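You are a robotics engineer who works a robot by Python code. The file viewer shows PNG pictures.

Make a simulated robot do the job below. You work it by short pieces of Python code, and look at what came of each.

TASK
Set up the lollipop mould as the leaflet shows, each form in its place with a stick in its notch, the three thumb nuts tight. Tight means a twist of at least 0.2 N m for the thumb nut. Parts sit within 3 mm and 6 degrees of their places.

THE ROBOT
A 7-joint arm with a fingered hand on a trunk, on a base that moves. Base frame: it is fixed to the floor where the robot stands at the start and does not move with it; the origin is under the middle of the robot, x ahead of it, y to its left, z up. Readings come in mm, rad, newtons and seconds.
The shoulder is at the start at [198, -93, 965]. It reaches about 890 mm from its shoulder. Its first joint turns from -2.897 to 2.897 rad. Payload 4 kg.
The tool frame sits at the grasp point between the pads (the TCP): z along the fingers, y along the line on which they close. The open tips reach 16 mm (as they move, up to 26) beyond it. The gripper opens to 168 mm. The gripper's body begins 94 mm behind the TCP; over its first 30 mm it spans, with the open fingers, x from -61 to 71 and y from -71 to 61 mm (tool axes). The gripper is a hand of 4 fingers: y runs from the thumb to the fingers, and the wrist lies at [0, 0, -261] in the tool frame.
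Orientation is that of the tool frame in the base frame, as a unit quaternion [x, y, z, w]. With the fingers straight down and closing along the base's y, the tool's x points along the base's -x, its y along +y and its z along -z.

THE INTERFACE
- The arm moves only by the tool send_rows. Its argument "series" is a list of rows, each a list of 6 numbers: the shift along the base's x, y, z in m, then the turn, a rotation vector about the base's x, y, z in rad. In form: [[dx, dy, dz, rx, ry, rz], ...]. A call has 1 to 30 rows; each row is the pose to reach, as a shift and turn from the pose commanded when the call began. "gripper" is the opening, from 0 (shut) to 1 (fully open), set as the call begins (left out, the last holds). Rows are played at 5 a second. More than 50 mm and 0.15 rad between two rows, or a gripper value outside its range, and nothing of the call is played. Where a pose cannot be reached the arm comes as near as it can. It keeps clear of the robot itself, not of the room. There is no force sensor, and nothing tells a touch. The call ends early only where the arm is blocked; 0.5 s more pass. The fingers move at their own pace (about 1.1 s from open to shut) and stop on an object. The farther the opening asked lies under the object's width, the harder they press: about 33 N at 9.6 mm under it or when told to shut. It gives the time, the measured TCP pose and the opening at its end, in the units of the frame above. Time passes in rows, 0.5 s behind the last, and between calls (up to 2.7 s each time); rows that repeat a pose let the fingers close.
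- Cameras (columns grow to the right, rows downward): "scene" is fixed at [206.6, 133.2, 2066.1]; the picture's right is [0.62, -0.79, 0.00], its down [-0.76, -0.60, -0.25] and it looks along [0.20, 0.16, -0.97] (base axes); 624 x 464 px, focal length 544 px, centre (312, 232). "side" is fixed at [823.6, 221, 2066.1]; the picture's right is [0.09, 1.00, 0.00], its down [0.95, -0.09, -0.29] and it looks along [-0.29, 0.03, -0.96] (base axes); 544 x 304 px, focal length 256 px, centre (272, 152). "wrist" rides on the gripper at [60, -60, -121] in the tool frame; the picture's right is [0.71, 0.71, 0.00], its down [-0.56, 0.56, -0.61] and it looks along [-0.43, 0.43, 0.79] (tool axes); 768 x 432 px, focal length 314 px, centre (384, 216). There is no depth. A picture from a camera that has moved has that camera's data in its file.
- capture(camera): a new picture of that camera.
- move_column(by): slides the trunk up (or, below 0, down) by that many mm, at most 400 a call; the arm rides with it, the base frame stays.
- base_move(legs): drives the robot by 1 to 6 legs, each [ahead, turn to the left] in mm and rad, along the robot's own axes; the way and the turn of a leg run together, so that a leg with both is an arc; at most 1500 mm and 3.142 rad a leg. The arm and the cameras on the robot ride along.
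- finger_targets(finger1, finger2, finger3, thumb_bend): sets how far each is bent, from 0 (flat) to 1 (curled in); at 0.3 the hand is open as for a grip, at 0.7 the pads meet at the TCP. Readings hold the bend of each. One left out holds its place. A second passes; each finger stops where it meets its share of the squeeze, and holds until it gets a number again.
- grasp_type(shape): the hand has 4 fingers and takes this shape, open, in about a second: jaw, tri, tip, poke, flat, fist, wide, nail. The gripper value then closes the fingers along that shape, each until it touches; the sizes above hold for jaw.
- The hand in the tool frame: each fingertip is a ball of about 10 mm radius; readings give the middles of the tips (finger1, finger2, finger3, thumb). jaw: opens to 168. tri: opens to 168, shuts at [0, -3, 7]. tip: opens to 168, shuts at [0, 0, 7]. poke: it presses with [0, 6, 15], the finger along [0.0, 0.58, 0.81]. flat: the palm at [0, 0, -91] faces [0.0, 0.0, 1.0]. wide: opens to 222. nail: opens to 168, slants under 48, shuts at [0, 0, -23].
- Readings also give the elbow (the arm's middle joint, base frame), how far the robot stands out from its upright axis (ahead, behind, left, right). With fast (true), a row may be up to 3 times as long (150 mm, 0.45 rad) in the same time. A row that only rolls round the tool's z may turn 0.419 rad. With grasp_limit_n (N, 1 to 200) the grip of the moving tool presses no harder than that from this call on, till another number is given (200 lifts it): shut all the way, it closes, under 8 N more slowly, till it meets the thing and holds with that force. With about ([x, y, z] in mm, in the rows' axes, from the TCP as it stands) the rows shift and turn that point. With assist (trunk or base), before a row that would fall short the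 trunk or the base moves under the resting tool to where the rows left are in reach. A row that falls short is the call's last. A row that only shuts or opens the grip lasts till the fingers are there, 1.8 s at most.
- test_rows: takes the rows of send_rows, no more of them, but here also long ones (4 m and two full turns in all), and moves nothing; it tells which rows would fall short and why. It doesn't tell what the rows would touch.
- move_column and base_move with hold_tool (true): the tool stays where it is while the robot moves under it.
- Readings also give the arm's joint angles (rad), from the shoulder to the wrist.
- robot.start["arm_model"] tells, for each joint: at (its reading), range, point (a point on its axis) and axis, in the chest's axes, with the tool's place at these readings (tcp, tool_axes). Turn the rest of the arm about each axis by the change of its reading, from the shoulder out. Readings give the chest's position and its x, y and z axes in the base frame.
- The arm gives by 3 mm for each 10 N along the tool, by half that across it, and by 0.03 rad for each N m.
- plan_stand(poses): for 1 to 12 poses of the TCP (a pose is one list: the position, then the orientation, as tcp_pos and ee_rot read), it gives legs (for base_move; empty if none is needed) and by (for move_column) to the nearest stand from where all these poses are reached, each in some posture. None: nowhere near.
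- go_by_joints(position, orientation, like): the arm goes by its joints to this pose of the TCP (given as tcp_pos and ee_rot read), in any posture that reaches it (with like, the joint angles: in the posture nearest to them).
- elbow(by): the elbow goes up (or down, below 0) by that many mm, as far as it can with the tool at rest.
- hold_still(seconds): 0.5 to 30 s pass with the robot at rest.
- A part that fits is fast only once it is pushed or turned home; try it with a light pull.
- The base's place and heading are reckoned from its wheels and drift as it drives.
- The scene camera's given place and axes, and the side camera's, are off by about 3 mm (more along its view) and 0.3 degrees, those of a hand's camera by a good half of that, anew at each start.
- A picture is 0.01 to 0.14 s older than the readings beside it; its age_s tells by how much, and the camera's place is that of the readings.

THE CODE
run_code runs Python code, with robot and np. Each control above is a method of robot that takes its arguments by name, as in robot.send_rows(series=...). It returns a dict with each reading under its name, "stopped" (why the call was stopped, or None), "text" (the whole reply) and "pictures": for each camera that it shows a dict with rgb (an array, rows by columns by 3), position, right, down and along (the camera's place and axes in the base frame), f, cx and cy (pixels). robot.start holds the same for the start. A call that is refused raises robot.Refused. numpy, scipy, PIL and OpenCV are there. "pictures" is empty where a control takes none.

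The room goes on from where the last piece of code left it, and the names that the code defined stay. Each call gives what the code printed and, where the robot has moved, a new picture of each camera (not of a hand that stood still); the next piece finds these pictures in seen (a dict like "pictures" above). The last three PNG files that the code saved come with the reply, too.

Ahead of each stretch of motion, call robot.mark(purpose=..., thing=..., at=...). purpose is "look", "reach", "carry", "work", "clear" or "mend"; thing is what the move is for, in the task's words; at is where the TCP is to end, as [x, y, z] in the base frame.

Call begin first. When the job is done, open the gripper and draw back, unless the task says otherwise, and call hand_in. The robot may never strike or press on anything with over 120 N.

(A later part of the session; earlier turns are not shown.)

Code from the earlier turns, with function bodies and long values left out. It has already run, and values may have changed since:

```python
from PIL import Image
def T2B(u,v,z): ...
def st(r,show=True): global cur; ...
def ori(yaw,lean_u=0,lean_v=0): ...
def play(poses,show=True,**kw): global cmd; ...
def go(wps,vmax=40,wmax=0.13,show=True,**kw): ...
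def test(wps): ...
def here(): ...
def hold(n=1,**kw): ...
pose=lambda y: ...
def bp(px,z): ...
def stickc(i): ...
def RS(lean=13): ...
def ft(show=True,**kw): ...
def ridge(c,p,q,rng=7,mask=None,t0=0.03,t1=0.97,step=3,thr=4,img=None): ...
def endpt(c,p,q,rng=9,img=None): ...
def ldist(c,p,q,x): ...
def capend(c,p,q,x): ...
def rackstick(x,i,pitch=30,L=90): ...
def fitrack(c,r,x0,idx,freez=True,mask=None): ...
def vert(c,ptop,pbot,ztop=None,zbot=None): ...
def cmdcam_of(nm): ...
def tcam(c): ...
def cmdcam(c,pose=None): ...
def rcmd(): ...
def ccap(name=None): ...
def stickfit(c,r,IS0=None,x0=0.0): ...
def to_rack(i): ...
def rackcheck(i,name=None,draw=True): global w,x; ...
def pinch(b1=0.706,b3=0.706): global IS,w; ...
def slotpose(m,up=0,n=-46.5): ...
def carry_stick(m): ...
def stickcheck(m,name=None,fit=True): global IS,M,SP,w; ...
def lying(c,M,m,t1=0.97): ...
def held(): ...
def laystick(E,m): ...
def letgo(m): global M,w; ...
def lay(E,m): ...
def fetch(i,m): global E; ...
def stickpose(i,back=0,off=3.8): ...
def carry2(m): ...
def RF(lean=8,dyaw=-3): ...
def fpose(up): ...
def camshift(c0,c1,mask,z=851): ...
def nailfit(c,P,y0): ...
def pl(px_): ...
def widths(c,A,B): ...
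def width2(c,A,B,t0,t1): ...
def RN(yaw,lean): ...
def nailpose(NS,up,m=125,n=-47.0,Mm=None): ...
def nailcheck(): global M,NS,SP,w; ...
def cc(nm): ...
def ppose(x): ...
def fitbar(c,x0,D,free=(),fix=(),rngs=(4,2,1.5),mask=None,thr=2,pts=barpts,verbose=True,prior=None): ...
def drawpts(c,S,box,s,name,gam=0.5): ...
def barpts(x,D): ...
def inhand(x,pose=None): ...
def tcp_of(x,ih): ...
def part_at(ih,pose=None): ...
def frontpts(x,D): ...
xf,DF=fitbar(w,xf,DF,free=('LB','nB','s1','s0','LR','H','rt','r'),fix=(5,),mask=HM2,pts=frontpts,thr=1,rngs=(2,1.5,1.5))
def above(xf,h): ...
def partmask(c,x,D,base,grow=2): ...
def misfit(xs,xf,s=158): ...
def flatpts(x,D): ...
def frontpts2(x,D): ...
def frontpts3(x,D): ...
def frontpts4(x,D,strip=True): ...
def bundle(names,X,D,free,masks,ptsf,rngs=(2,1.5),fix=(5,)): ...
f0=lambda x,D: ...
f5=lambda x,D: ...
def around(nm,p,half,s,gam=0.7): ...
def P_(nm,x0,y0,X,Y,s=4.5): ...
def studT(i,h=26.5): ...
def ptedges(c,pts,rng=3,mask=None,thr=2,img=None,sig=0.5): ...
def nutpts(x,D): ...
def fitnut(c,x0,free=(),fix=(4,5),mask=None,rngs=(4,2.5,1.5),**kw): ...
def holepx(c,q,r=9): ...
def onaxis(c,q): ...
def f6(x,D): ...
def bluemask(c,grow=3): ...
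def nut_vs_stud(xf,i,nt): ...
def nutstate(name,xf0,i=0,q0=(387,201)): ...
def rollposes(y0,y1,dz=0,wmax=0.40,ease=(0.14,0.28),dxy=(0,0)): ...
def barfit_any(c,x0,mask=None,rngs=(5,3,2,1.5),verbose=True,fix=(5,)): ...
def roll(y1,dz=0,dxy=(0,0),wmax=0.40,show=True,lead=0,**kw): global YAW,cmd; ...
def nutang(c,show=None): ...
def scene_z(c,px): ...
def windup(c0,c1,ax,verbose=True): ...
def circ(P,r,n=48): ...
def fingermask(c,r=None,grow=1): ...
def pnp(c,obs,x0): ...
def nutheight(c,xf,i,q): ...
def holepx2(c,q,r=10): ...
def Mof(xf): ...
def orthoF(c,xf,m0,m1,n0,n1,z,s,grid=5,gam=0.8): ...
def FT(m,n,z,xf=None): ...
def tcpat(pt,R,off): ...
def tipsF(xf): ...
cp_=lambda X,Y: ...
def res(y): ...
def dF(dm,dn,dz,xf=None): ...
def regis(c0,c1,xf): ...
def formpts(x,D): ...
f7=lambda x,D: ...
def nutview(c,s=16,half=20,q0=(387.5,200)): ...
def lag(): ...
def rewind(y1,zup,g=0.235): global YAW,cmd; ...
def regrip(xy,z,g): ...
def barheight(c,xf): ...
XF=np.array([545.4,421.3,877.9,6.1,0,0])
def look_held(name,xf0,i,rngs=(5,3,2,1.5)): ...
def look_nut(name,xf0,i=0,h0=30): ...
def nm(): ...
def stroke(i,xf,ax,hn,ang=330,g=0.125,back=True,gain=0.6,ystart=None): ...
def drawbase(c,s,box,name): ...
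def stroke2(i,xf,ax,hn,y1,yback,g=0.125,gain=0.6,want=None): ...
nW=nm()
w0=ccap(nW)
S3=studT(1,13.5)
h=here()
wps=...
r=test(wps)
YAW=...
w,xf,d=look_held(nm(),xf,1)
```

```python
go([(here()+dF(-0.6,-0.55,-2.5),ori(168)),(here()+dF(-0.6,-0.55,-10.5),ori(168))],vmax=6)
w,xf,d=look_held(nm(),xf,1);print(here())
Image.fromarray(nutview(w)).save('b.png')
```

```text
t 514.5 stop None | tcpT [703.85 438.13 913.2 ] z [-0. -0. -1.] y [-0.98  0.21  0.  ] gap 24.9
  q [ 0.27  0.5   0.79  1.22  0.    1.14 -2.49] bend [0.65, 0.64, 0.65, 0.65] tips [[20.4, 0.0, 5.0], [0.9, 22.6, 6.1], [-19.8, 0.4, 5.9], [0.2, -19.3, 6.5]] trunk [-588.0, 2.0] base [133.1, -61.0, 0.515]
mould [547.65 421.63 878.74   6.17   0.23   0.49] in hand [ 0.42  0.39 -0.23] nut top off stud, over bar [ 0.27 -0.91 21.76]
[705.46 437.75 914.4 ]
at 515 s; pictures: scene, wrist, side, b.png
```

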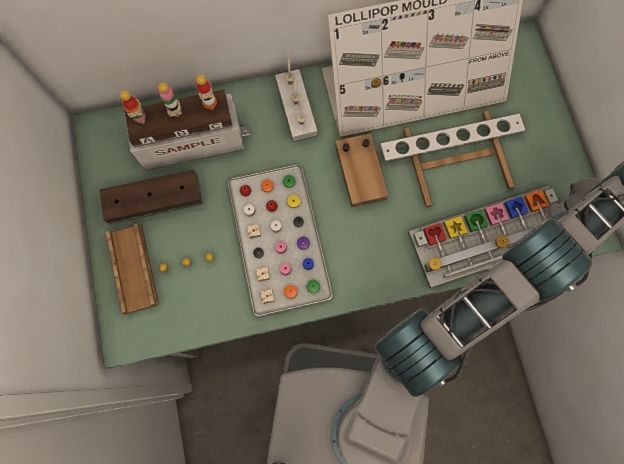

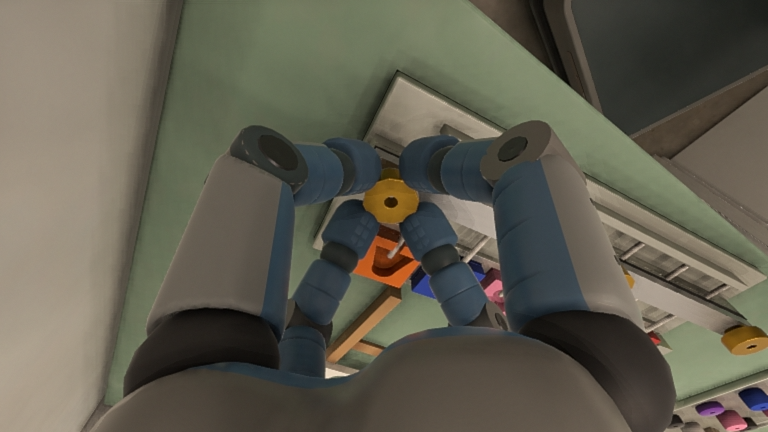

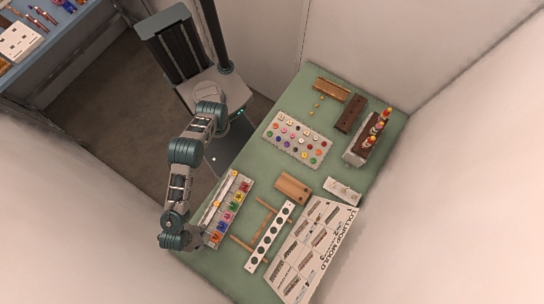

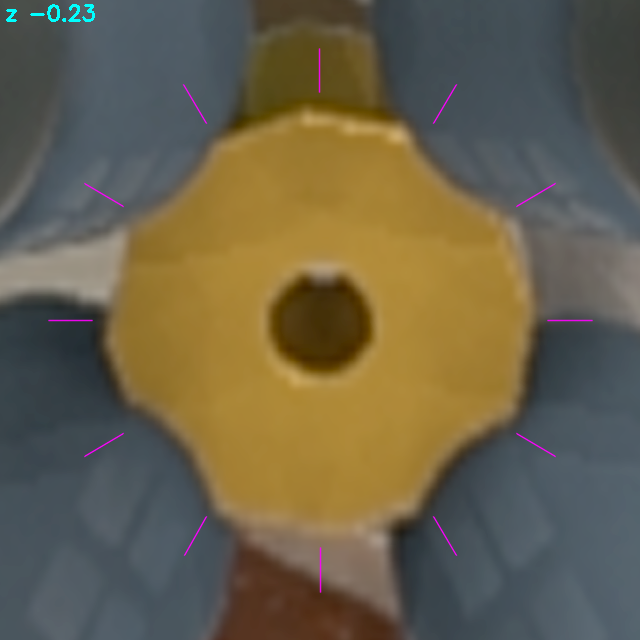

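```python
robot.mark(purpose='work',thing='right thumb nut',at=[float(x) for x in cmd[0]-[0,0,3]])
play([(T2B(*(here()+dF(-0.1,0.3,-1.6))),cmd[1])],show=False)
w0=ccap(nm())
r=roll(-142,dz=-0.6,wmax=0.38);w1=ccap(nm());l=lag()
Image.fromarray(np.hstack([nutview(w0),nutview(w1)])).save('b.png')
w,xf2,d=look_held(nm(),xf,1)
```

```text
t 519.1 stop None | tcpT [702.18 437.   909.4 ] z [-0.01  0.   -1.  ] y [-0.79 -0.61  0.  ] gap 25.7
  q [-0.04  0.89  0.96  0.93 -0.01  1.26  2.84] bend [0.66, 0.66, 0.66, 0.64] tips [[20.2, 0.0, 5.2], [-0.5, 20.8, 5.6], [-18.4, 0.5, 4.9], [0.0, -19.6, 5.4]] trunk [-588.0, 2.0] base [133.1, -61.0, 0.515]
lag deg [ 0.25  0.24 -0.08]
mould [595.22 372.49 911.    29.85  11.96 -34.9 ] in hand [0.08 0.08 0.72] nut top off stud, over bar [-32.63  16.51 -33.76]
at 519 s; pictures: scene, wrist, side, b.png
```

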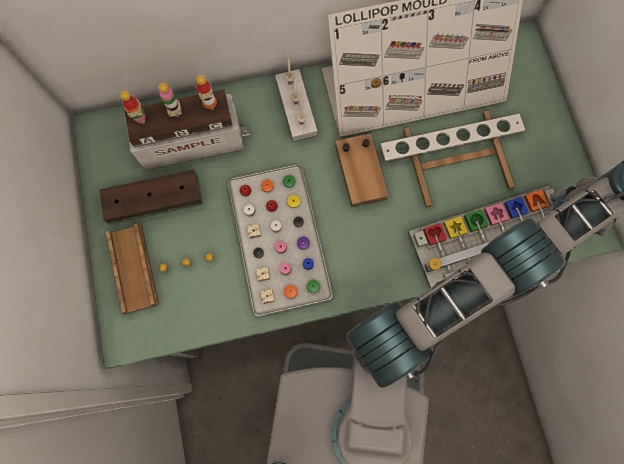

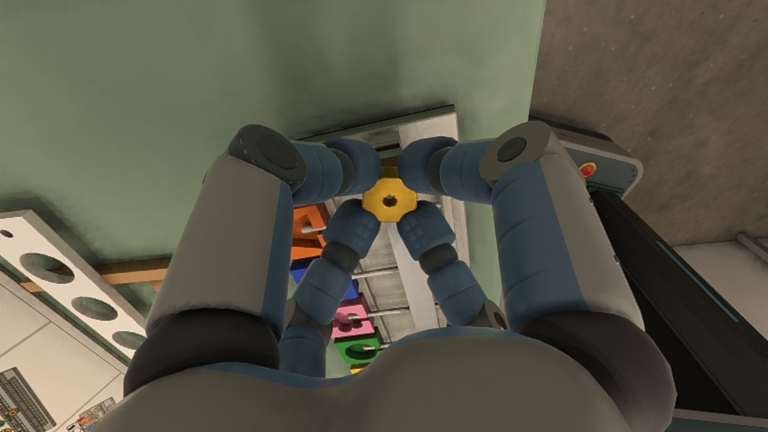

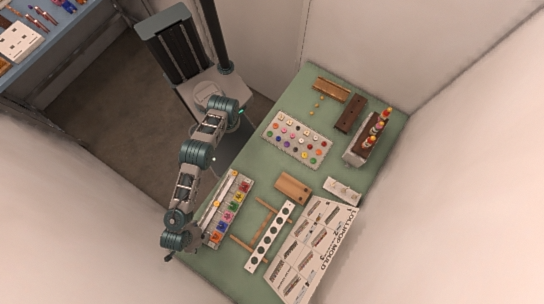

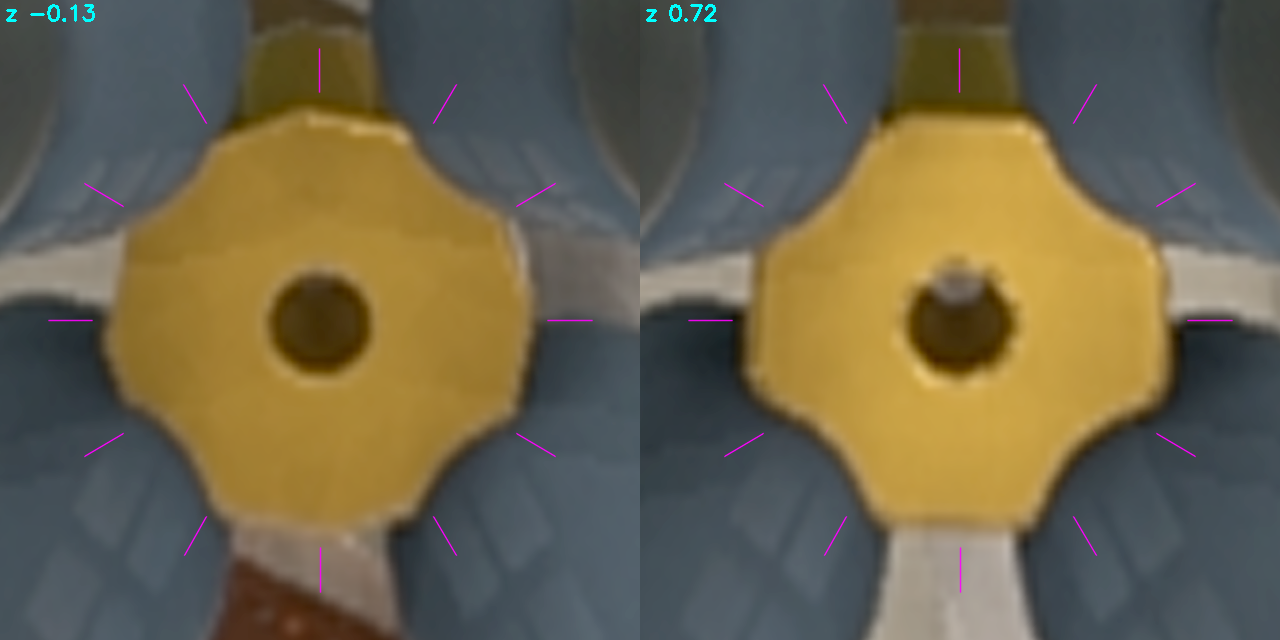

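```python
rewind(174,here()[2]+4.5)
out=look_nut(nm(),xf,1,32);w,xf,ax,hn,q=out
Image.fromarray(nutview(w,q0=q)).save('b.png')
drawpts(w,f7(xf,DF),(200,0,768,400),2.2,'a.png',0.7);
```

```text
t 523.2 stop None | tcpT [705.02 437.02 915.8 ] z [-0.  0. -1.] y [-0.99  0.1   0.  ] gap 40.0
  q [ 0.29  0.48  0.79  1.22 -0.    1.14 -2.59] bend [0.61, 0.61, 0.6, 0.61] tips [[28.7, -0.4, 6.9], [-0.4, 28.7, 6.9], [-30.5, 0.7, 6.7], [0.4, -29.0, 6.6]] trunk [-588.0, 2.0] base [133.1, -61.0, 0.515]
nut top over rail 31.84, over bar 18.34, miss 0.52
mould [546.68 422.43 879.2    6.06   0.1    0.45] hand axis off stud, height over bar [ 2.07 -0.54 23.73]
at 523 s; pictures: scene, wrist, side, b.png, a.png
```

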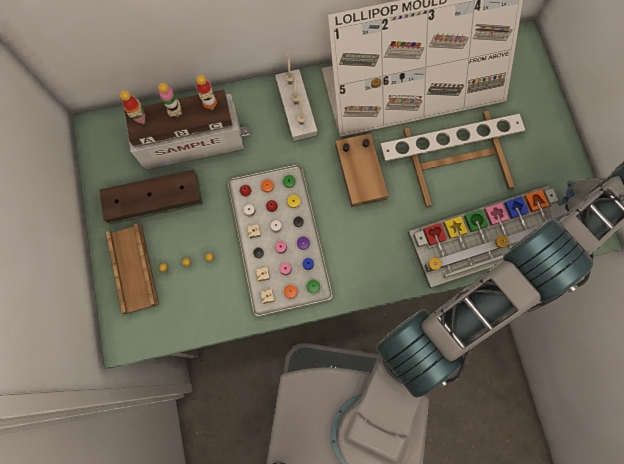

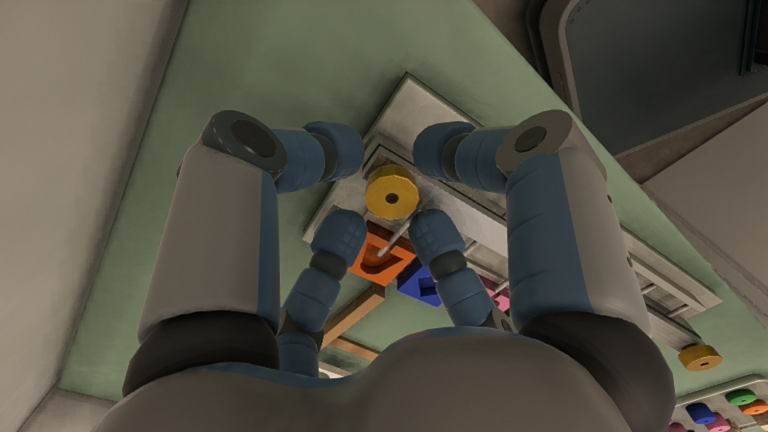

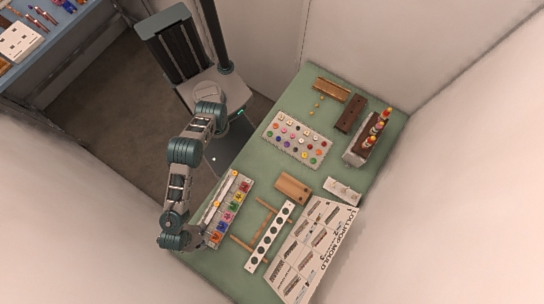

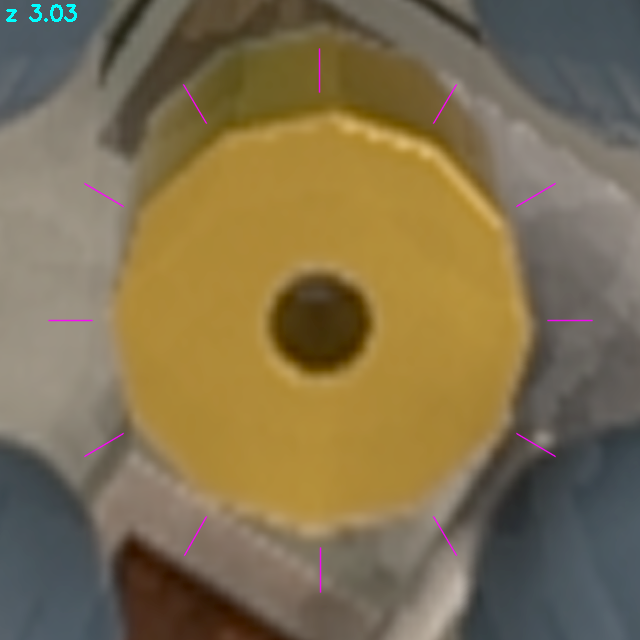

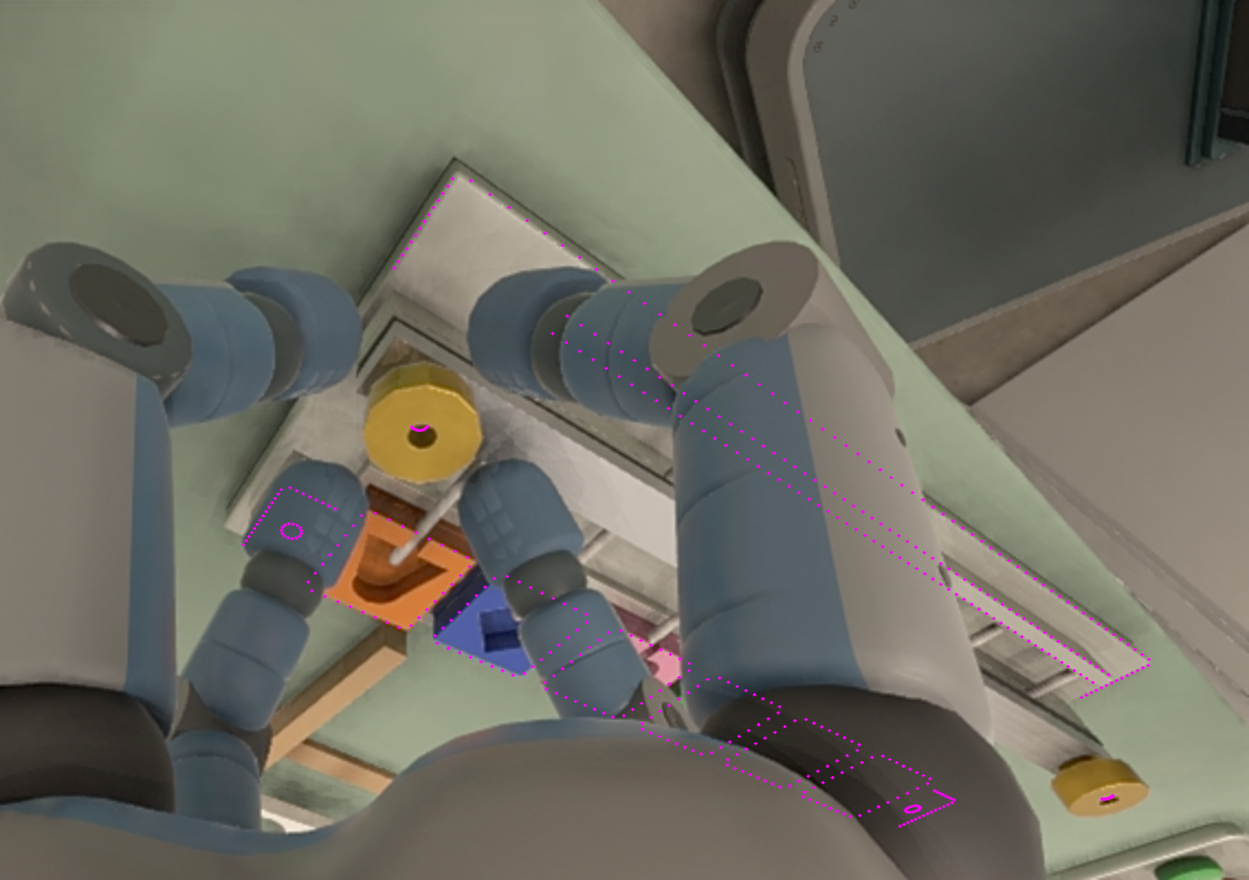

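```python
out,ims=stroke2(1,xf,ax,hn,-141,186,want=20.8,gain=0.7)
Image.fromarray(np.hstack(ims)).save('b.png')
```

```text
nut top in hand 1.06 -> hand over bar 19.41
lag deg [ 0.08  0.08 -0.27]
J [-0.051, 0.897, 0.953, 0.925, -0.007, 1.264, 2.829] [-588.0, 2.0] z 911.3
t 534.7 stop None | tcpT [702.26 436.29 917.1 ] z [-0.   -0.01 -1.  ] y [-0.99 -0.1   0.01] gap 39.1
  q [ 0.28  0.49  0.78  1.23  0.    1.14 -2.81] bend [0.61, 0.61, 0.61, 0.61] tips [[27.9, 0.4, 6.7], [-0.4, 28.9, 6.3], [-29.2, 0.8, 5.5], [0.0, -29.2, 7.0]] trunk [-588.0, 2.0] base [133.1, -61.0, 0.515]
nut top over rail 31.48, over bar 17.98, miss 0.17
mould [547.55 422.83 877.39   6.3    0.49   0.78] hand axis off stud, height over bar [-0.11 -0.77 26.05]
at 535 s; pictures: scene, wrist, side, b.png
```

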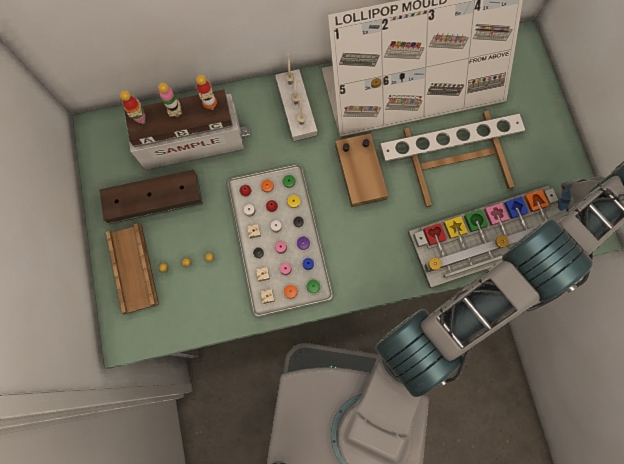

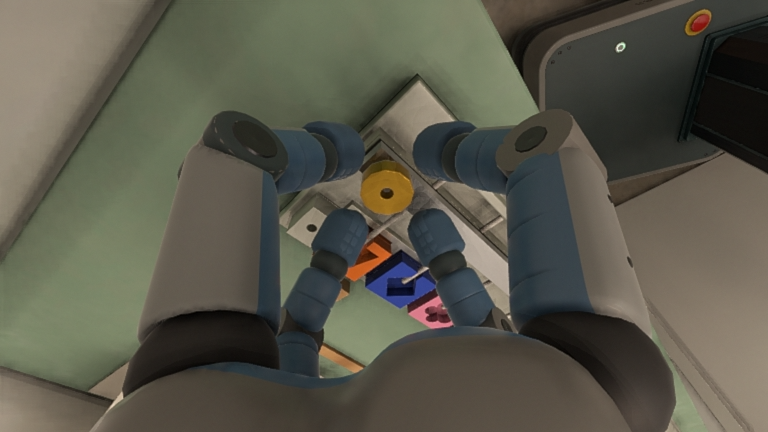

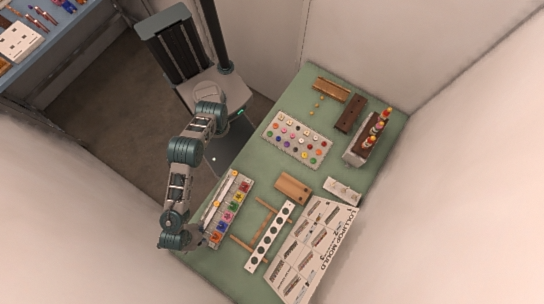

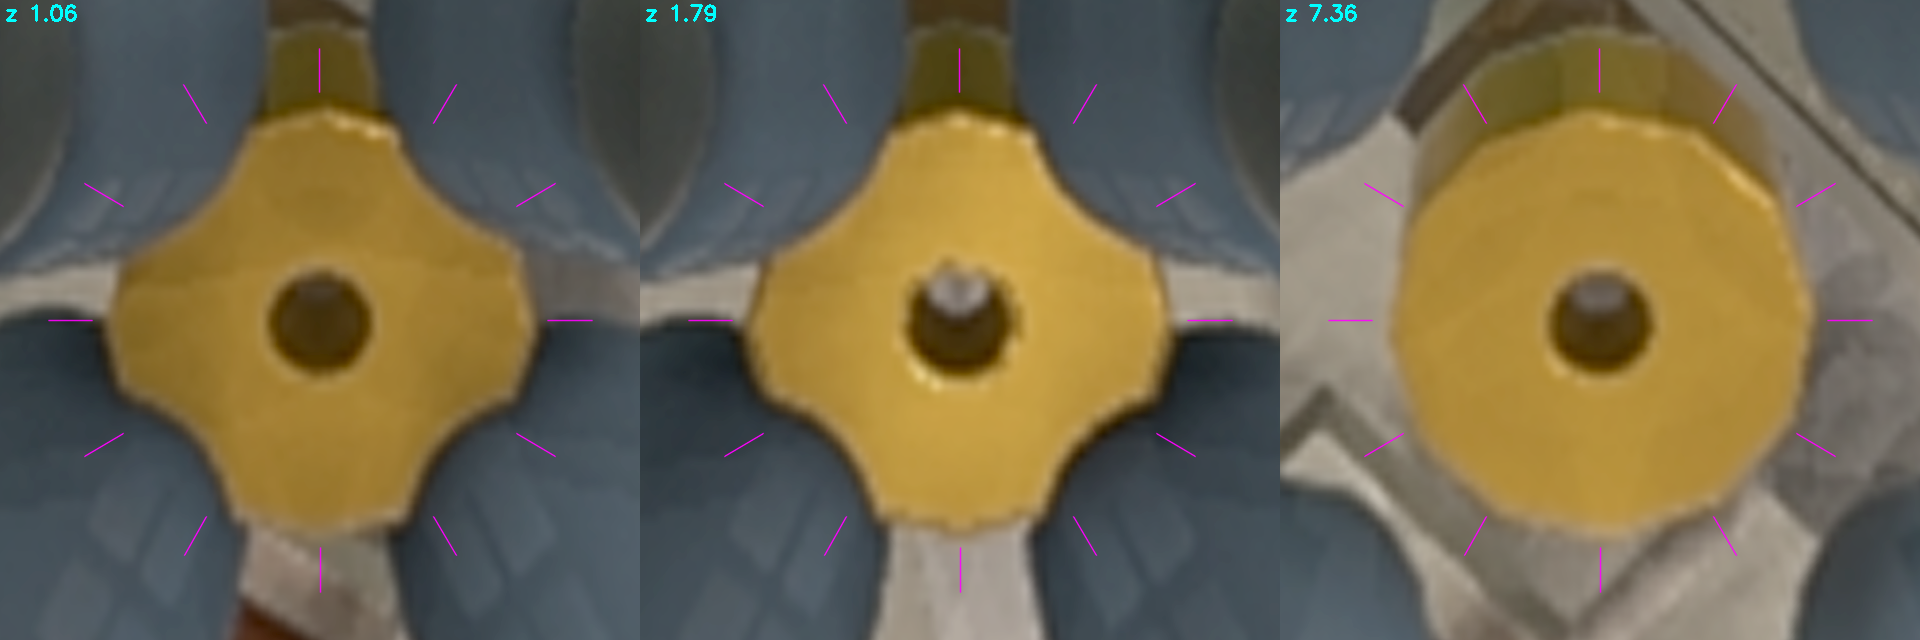

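```python
w,xf,ax,hn,q=out
out,ims=stroke2(1,xf,ax,31.2,-141,189,want=20.6,gain=0.6)
allims=[np.hstack(ims)]
if out is not None:
    w,xf,ax,hn,q=out
    out,ims=stroke2(1,xf,ax,30.3,-141,189,want=20.2,gain=0.6)
    if len(ims)==3: allims.append(np.hstack(ims))
    else: Image.fromarray(np.hstack(ims)).save('c.png')
Image.fromarray(np.vstack(allims)).resize((1440,480*len(allims))).save('b.png')
```

```text
nut top in hand 1.01 -> hand over bar 18.71
lag deg [ 0.08  0.08 -0.43]
J [-0.058, 0.906, 0.967, 0.915, -0.005, 1.264, 2.829] [-588.0, 2.0] z 909.7
t 545.3 stop None | tcpT [701.17 438.37 915.8 ] z [-0. -0. -1.] y [-0.99 -0.16  0.  ] gap 38.7
  q [ 0.29  0.47  0.78  1.24 -0.    1.13 -2.85] bend [0.61, 0.61, 0.61, 0.61] tips [[27.7, -0.3, 5.8], [-1.3, 29.9, 7.4], [-29.1, 0.2, 7.7], [-0.2, -29.0, 7.1]] trunk [-588.0, 2.0] base [133.1, -61.0, 0.515]
nut top over rail 30.37, over bar 16.87, miss 0.10
mould [547.93 421.79 878.42   6.24   0.45   0.32] hand axis off stud, height over bar [-0.37  0.63 24.15]
nut top in hand 3.04 -> hand over bar 19.84
lag deg [-0.16  0.   -0.03]
J [-0.065, 0.909, 0.965, 0.913, 0.01, 1.262, 2.813] [-588.0, 2.0] z 910.4
t 555.5 stop None | tcpT [702.82 437.8  915.9 ] z [-0.  0. -1.] y [-0.99 -0.15  0.  ] gap 38.9
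  q [ 0.29  0.47  0.77  1.24 -0.01  1.13 -2.85] bend [0.61, 0.61, 0.61, 0.61] tips [[28.6, 0.2, 6.8], [0.0, 28.6, 6.0], [-29.5, 0.5, 7.5], [-0.4, -28.8, 6.5]] trunk [-588.0, 2.0] base [133.1, -61.0, 0.515]
nut top over rail 29.19, over bar 15.69, miss 0.22
mould [547.47 421.98 878.38   6.26   0.4    0.08] hand axis off stud, height over bar [ 0.26 -0.22 24.9 ]
at 555 s; pictures: scene, wrist, side, b.png
```

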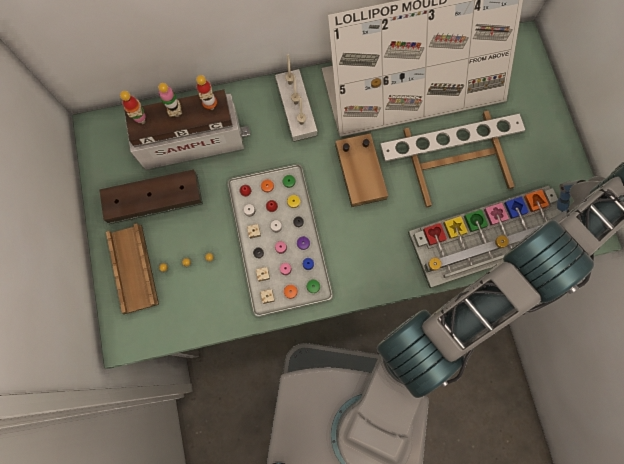

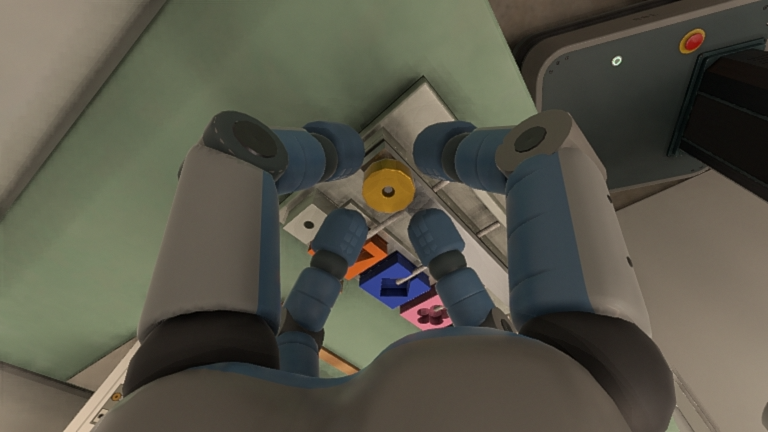

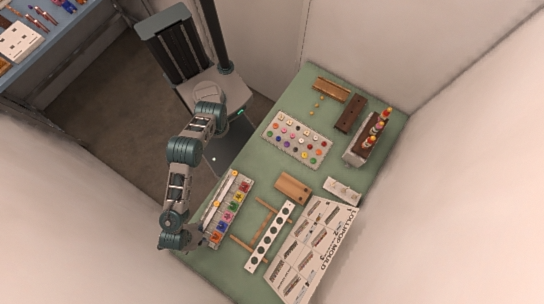

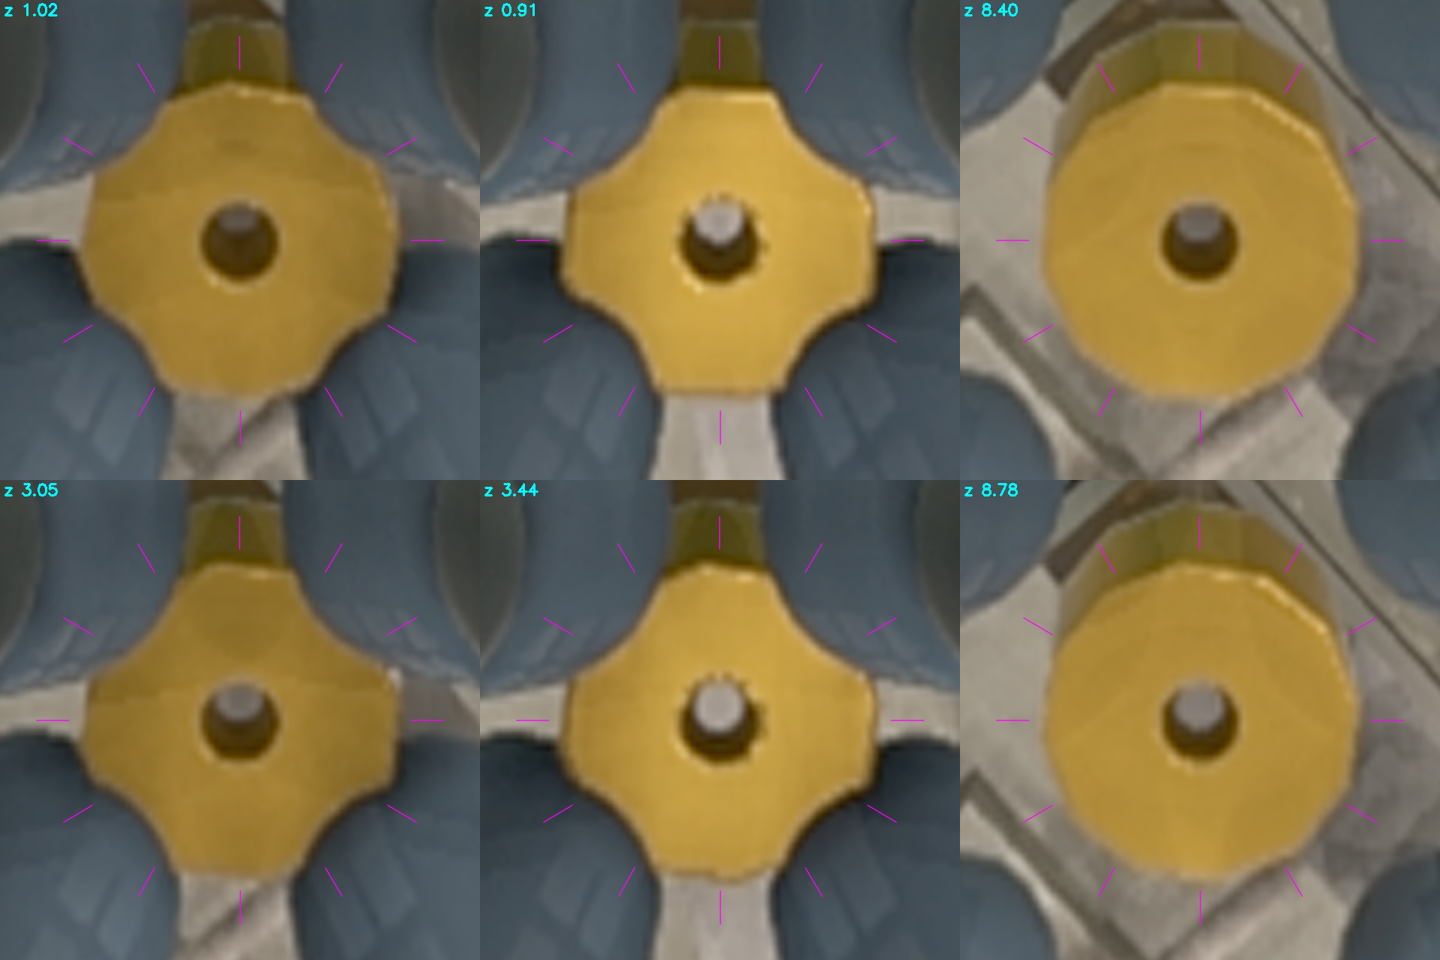

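```python
w,xf,ax,hn,q=out
out,ims=stroke2(1,xf,ax,29.3,-141,189,want=20.2,gain=0.6)
Image.fromarray(np.hstack(ims)).save('b.png')
```

```text
nut top in hand 3.61 -> hand over bar 19.41
lag deg [0.08 0.08 0.3 ]
J [-0.033, 0.876, 0.942, 0.939, -0.003, 1.262, 2.822] [-588.0, 2.0] z 911.5
t 565.8 stop None | tcpT [702.81 437.65 916.6 ] z [-0. -0. -1.] y [-0.99 -0.16  0.  ] gap 39.2
  q [ 0.29  0.47  0.77  1.24  0.01  1.13 -2.86] bend [0.61, 0.61, 0.61, 0.6] tips [[30.0, 0.1, 7.3], [0.1, 29.3, 6.9], [-28.4, 0.1, 6.4], [-0.5, -28.9, 6.5]] trunk [-588.0, 2.0] base [133.1, -61.0, 0.515]
nut top over rail 28.28, over bar 14.78, miss 0.36
mould [547.76 421.23 879.01   6.46   0.23   0.22] hand axis off stud, height over bar [-0.22  0.23 24.53]
at 566 s; pictures: scene, wrist, side, b.png
```

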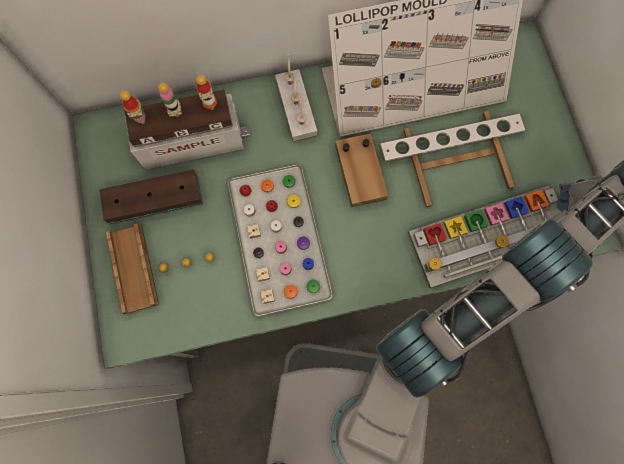

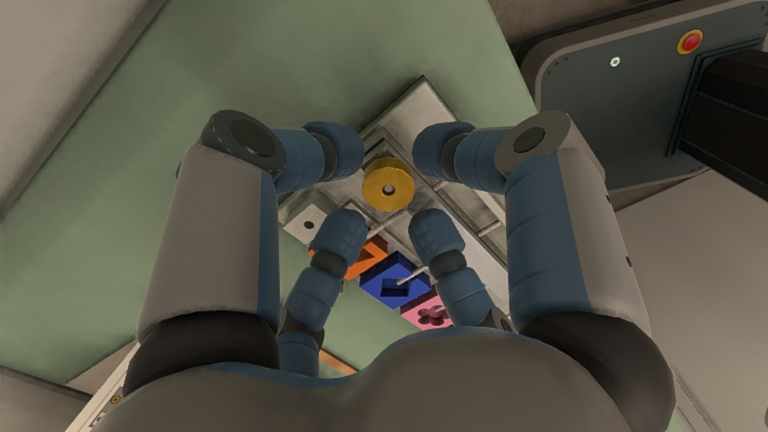

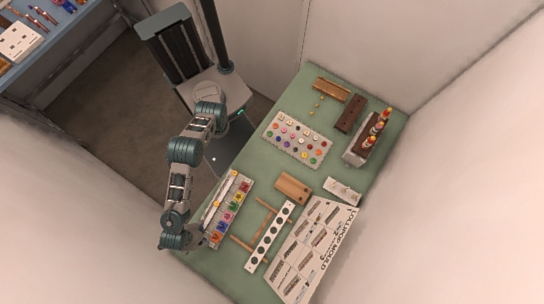

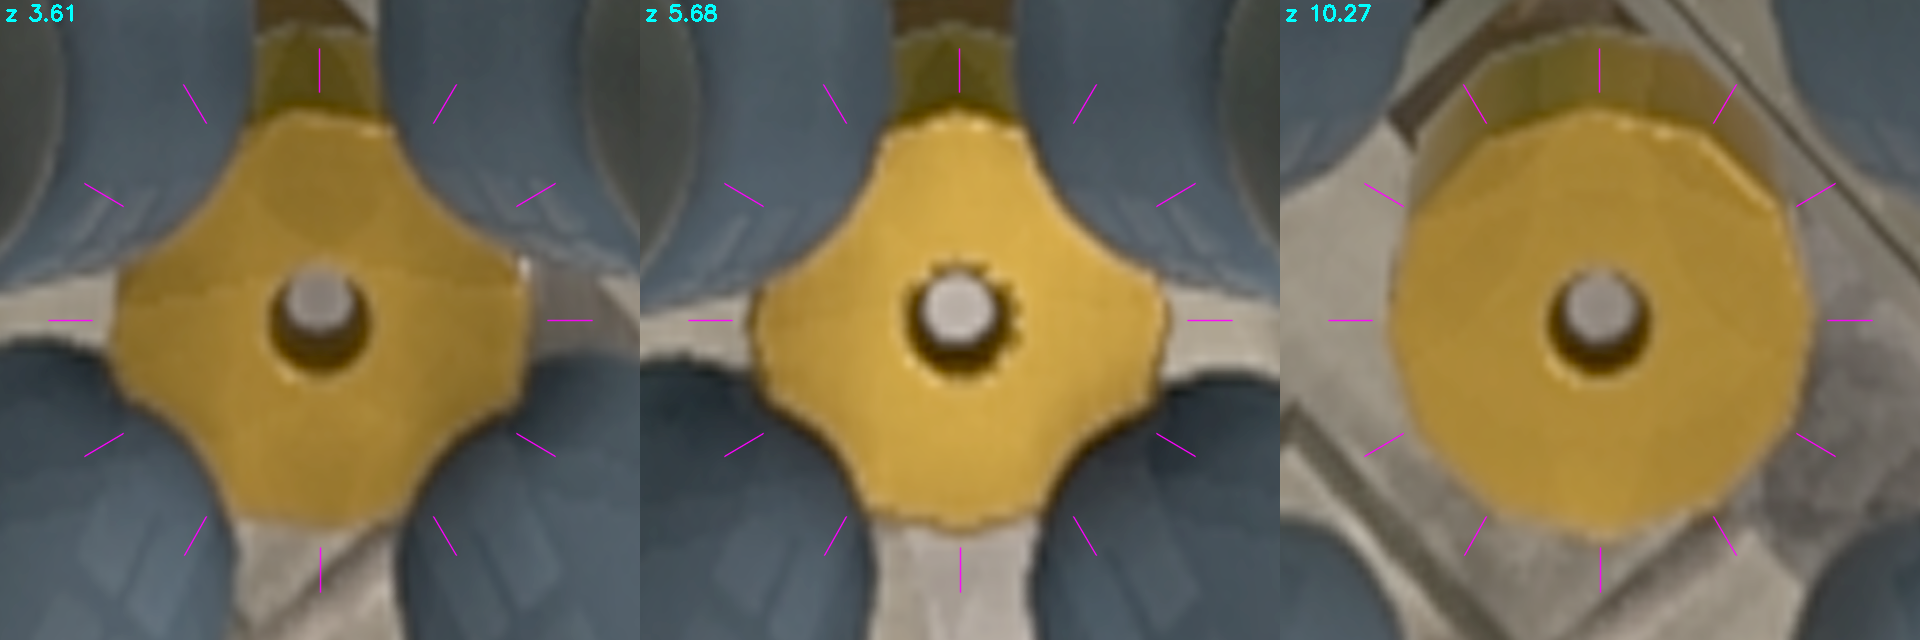

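```python
w,xf,ax,hn,q=out
tgt=here()+dF(-0.6*ax[0],-0.6*ax[1],-5.4)
regrip(tgt[:2],tgt[2],0.11);wa=ccap(nm());print(cur['fingertips'],cur['finger_gap']);lag()
r=roll(YAW-30,wmax=0.15,show=False);wb=ccap(nm());l=lag();print(cur['joint angles'],cur['tcp_pos'][2],cur['fingertips'],cur['finger_gap'])
Image.fromarray(np.hstack([nutview(wa),nutview(wb)])).save('b.png')
```

```text
[[18.4, 0.4, 4.5], [-0.3, 20.5, 5.9], [-19.0, -0.3, 5.6], [0.2, -18.6, 5.3]] 23.8
lag deg [-0.11  0.2  -0.38]
lag deg [-0.14  0.08  0.61]
[0.248, 0.518, 0.794, 1.222, 0.01, 1.127, -2.358] 911.7 [[18.4, 0.4, 4.5], [-0.3, 20.5, 5.9], [-19.0, -0.3, 5.6], [-0.2, -17.7, 5.8]] 23.8
at 570 s; pictures: scene, wrist, side, b.png
```

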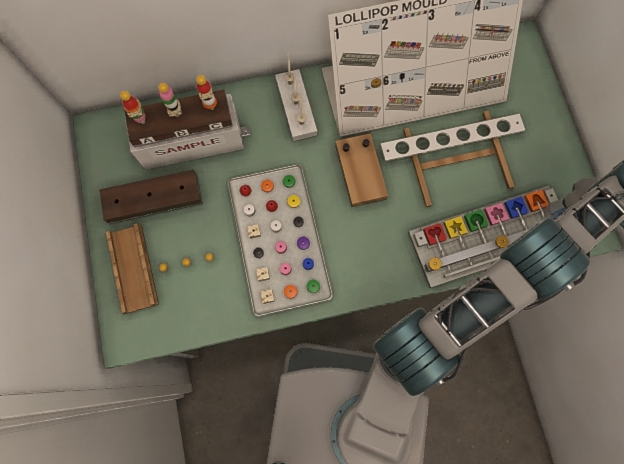

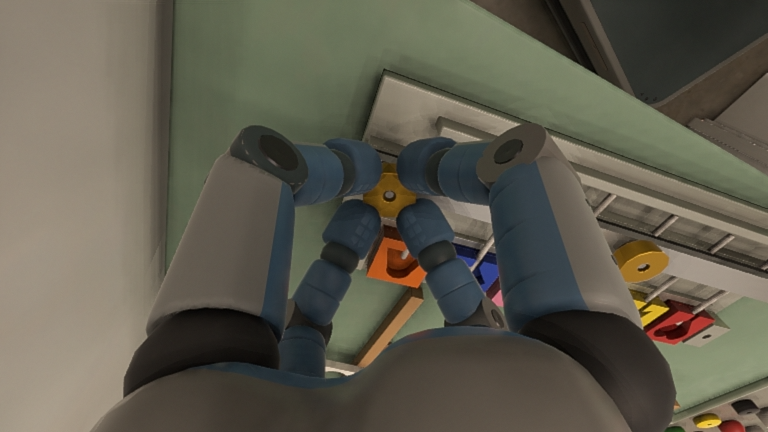

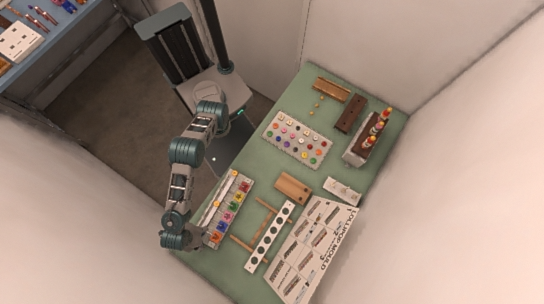

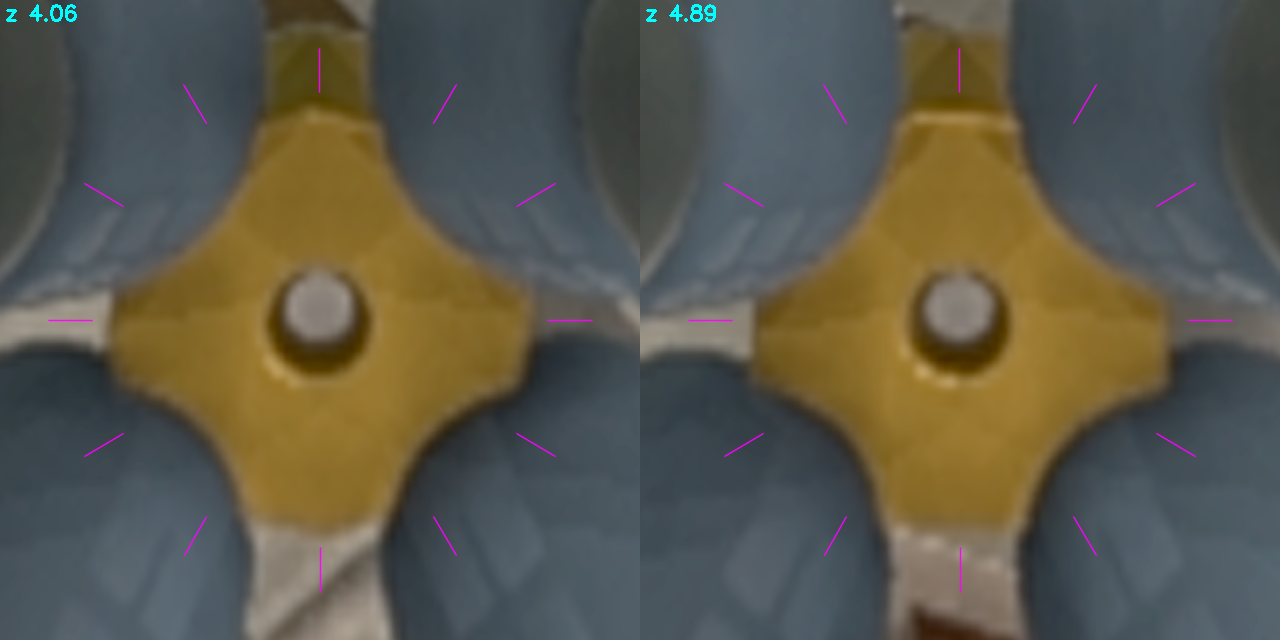

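```python
wa=wb
r=roll(YAW-18,wmax=0.1,show=False);wb=ccap(nm());l=lag();print(cur['joint angles'],cur['tcp_pos'][2],cur['fingertips'],cur['finger_gap'])
if l>0.55:
    robot.mark(purpose='clear',thing='right thumb nut',at=[float(x) for x in cmd[0]])
    hold(1,gripper=0.235,show=False);wc=ccap(nm());lag()
    d=windup(wb,wc,here());print('twist',-np.radians(d[5])/0.03)
    out=look_nut(nm(),xf,1,28);w,xf,ax,hn,q=out
    Image.fromarray(np.hstack([nutview(wa),nutview(wb),nutview(wc,q0=q)])).save('b.png')
else: Image.fromarray(np.hstack([nutview(wa),nutview(wb)])).save('b.png')
```

```text
lag deg [ 0.01 -0.11  0.52]
[0.229, 0.55, 0.798, 1.21, -0.002, 1.133, -2.042] 911.8 [[18.4, 0.4, 4.5], [-0.3, 20.5, 5.9], [-19.0, -0.3, 5.6], [-0.4, -17.9, 6.5]] 23.9
at 571 s; pictures: scene, wrist, side, b.png
```

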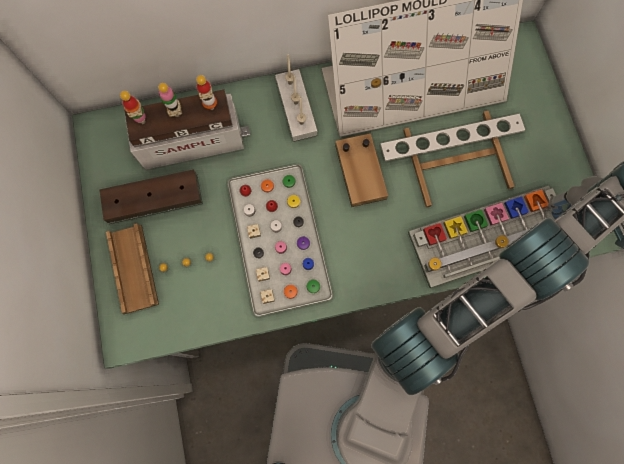

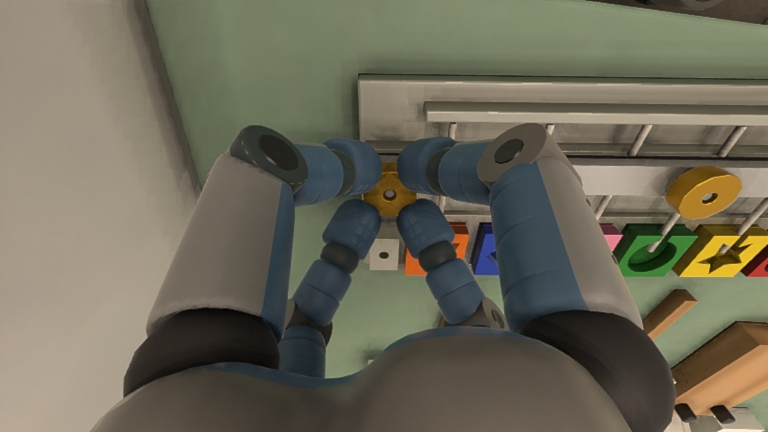

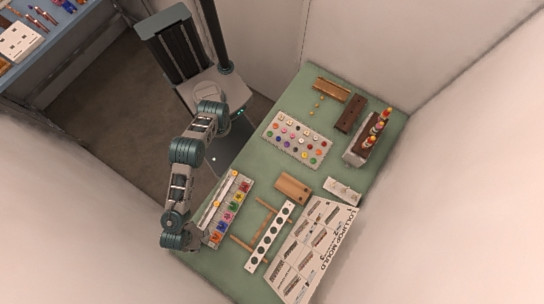

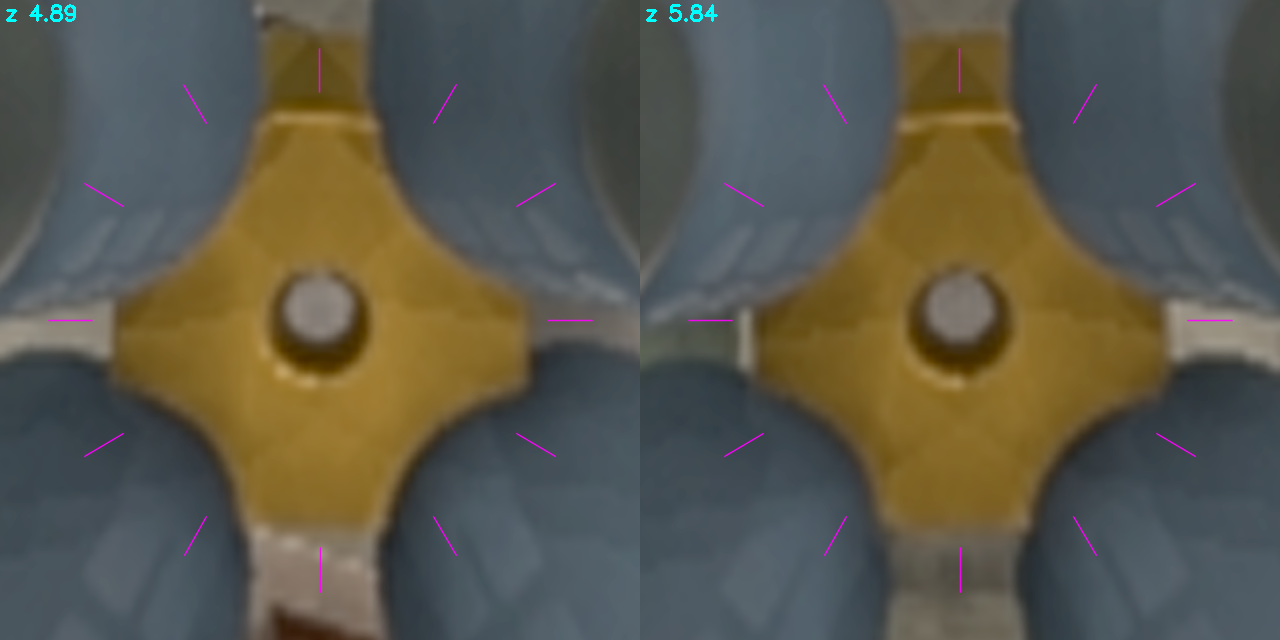

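```python
wa=wb
r=roll(YAW-20,dz=-1.5,wmax=0.1,show=False);wb=ccap(nm());l=lag();print(cur['joint angles'],cur['tcp_pos'][2],cur['fingertips'],cur['finger_gap'])
if l>0.55:
    robot.mark(purpose='clear',thing='right thumb nut',at=[float(x) for x in cmd[0]])
    hold(1,gripper=0.235,show=False);wc=ccap(nm());lag()
    d=windup(wb,wc,here());print('twist',-np.radians(d[5])/0.03)
    out=look_nut(nm(),xf,1,28);w,xf,ax,hn,q=out
    Image.fromarray(np.hstack([nutview(wa),nutview(wb),nutview(wc,q0=q)])).save('b.png')
else: Image.fromarray(np.hstack([nutview(wa),nutview(wb)])).save('b.png')
```

```text
lag deg [-0.13 -0.22  1.13]
[0.173, 0.62, 0.82, 1.168, 0.0, 1.152, -1.719] 912.8 [[18.4, 0.4, 4.5], [-0.3, 20.5, 5.9], [-19.0, -0.3, 5.6], [0.3, -17.9, 5.0]] 24.6
lag deg [-0.01 -0.11 -0.13]
shift [ 0.95 -0.16 -3.16] turn [ 0.04 -0.04 -1.34] n 118 med 0.19
twist 0.7801084628124081
nut top over rail 27.57, over bar 14.07, miss 0.20
mould [546.09 421.61 879.43   6.2    0.12  -0.03] hand axis off stud, height over bar [ 1.63 -0.67 17.51]
at 573 s; pictures: scene, wrist, side, b.png
```

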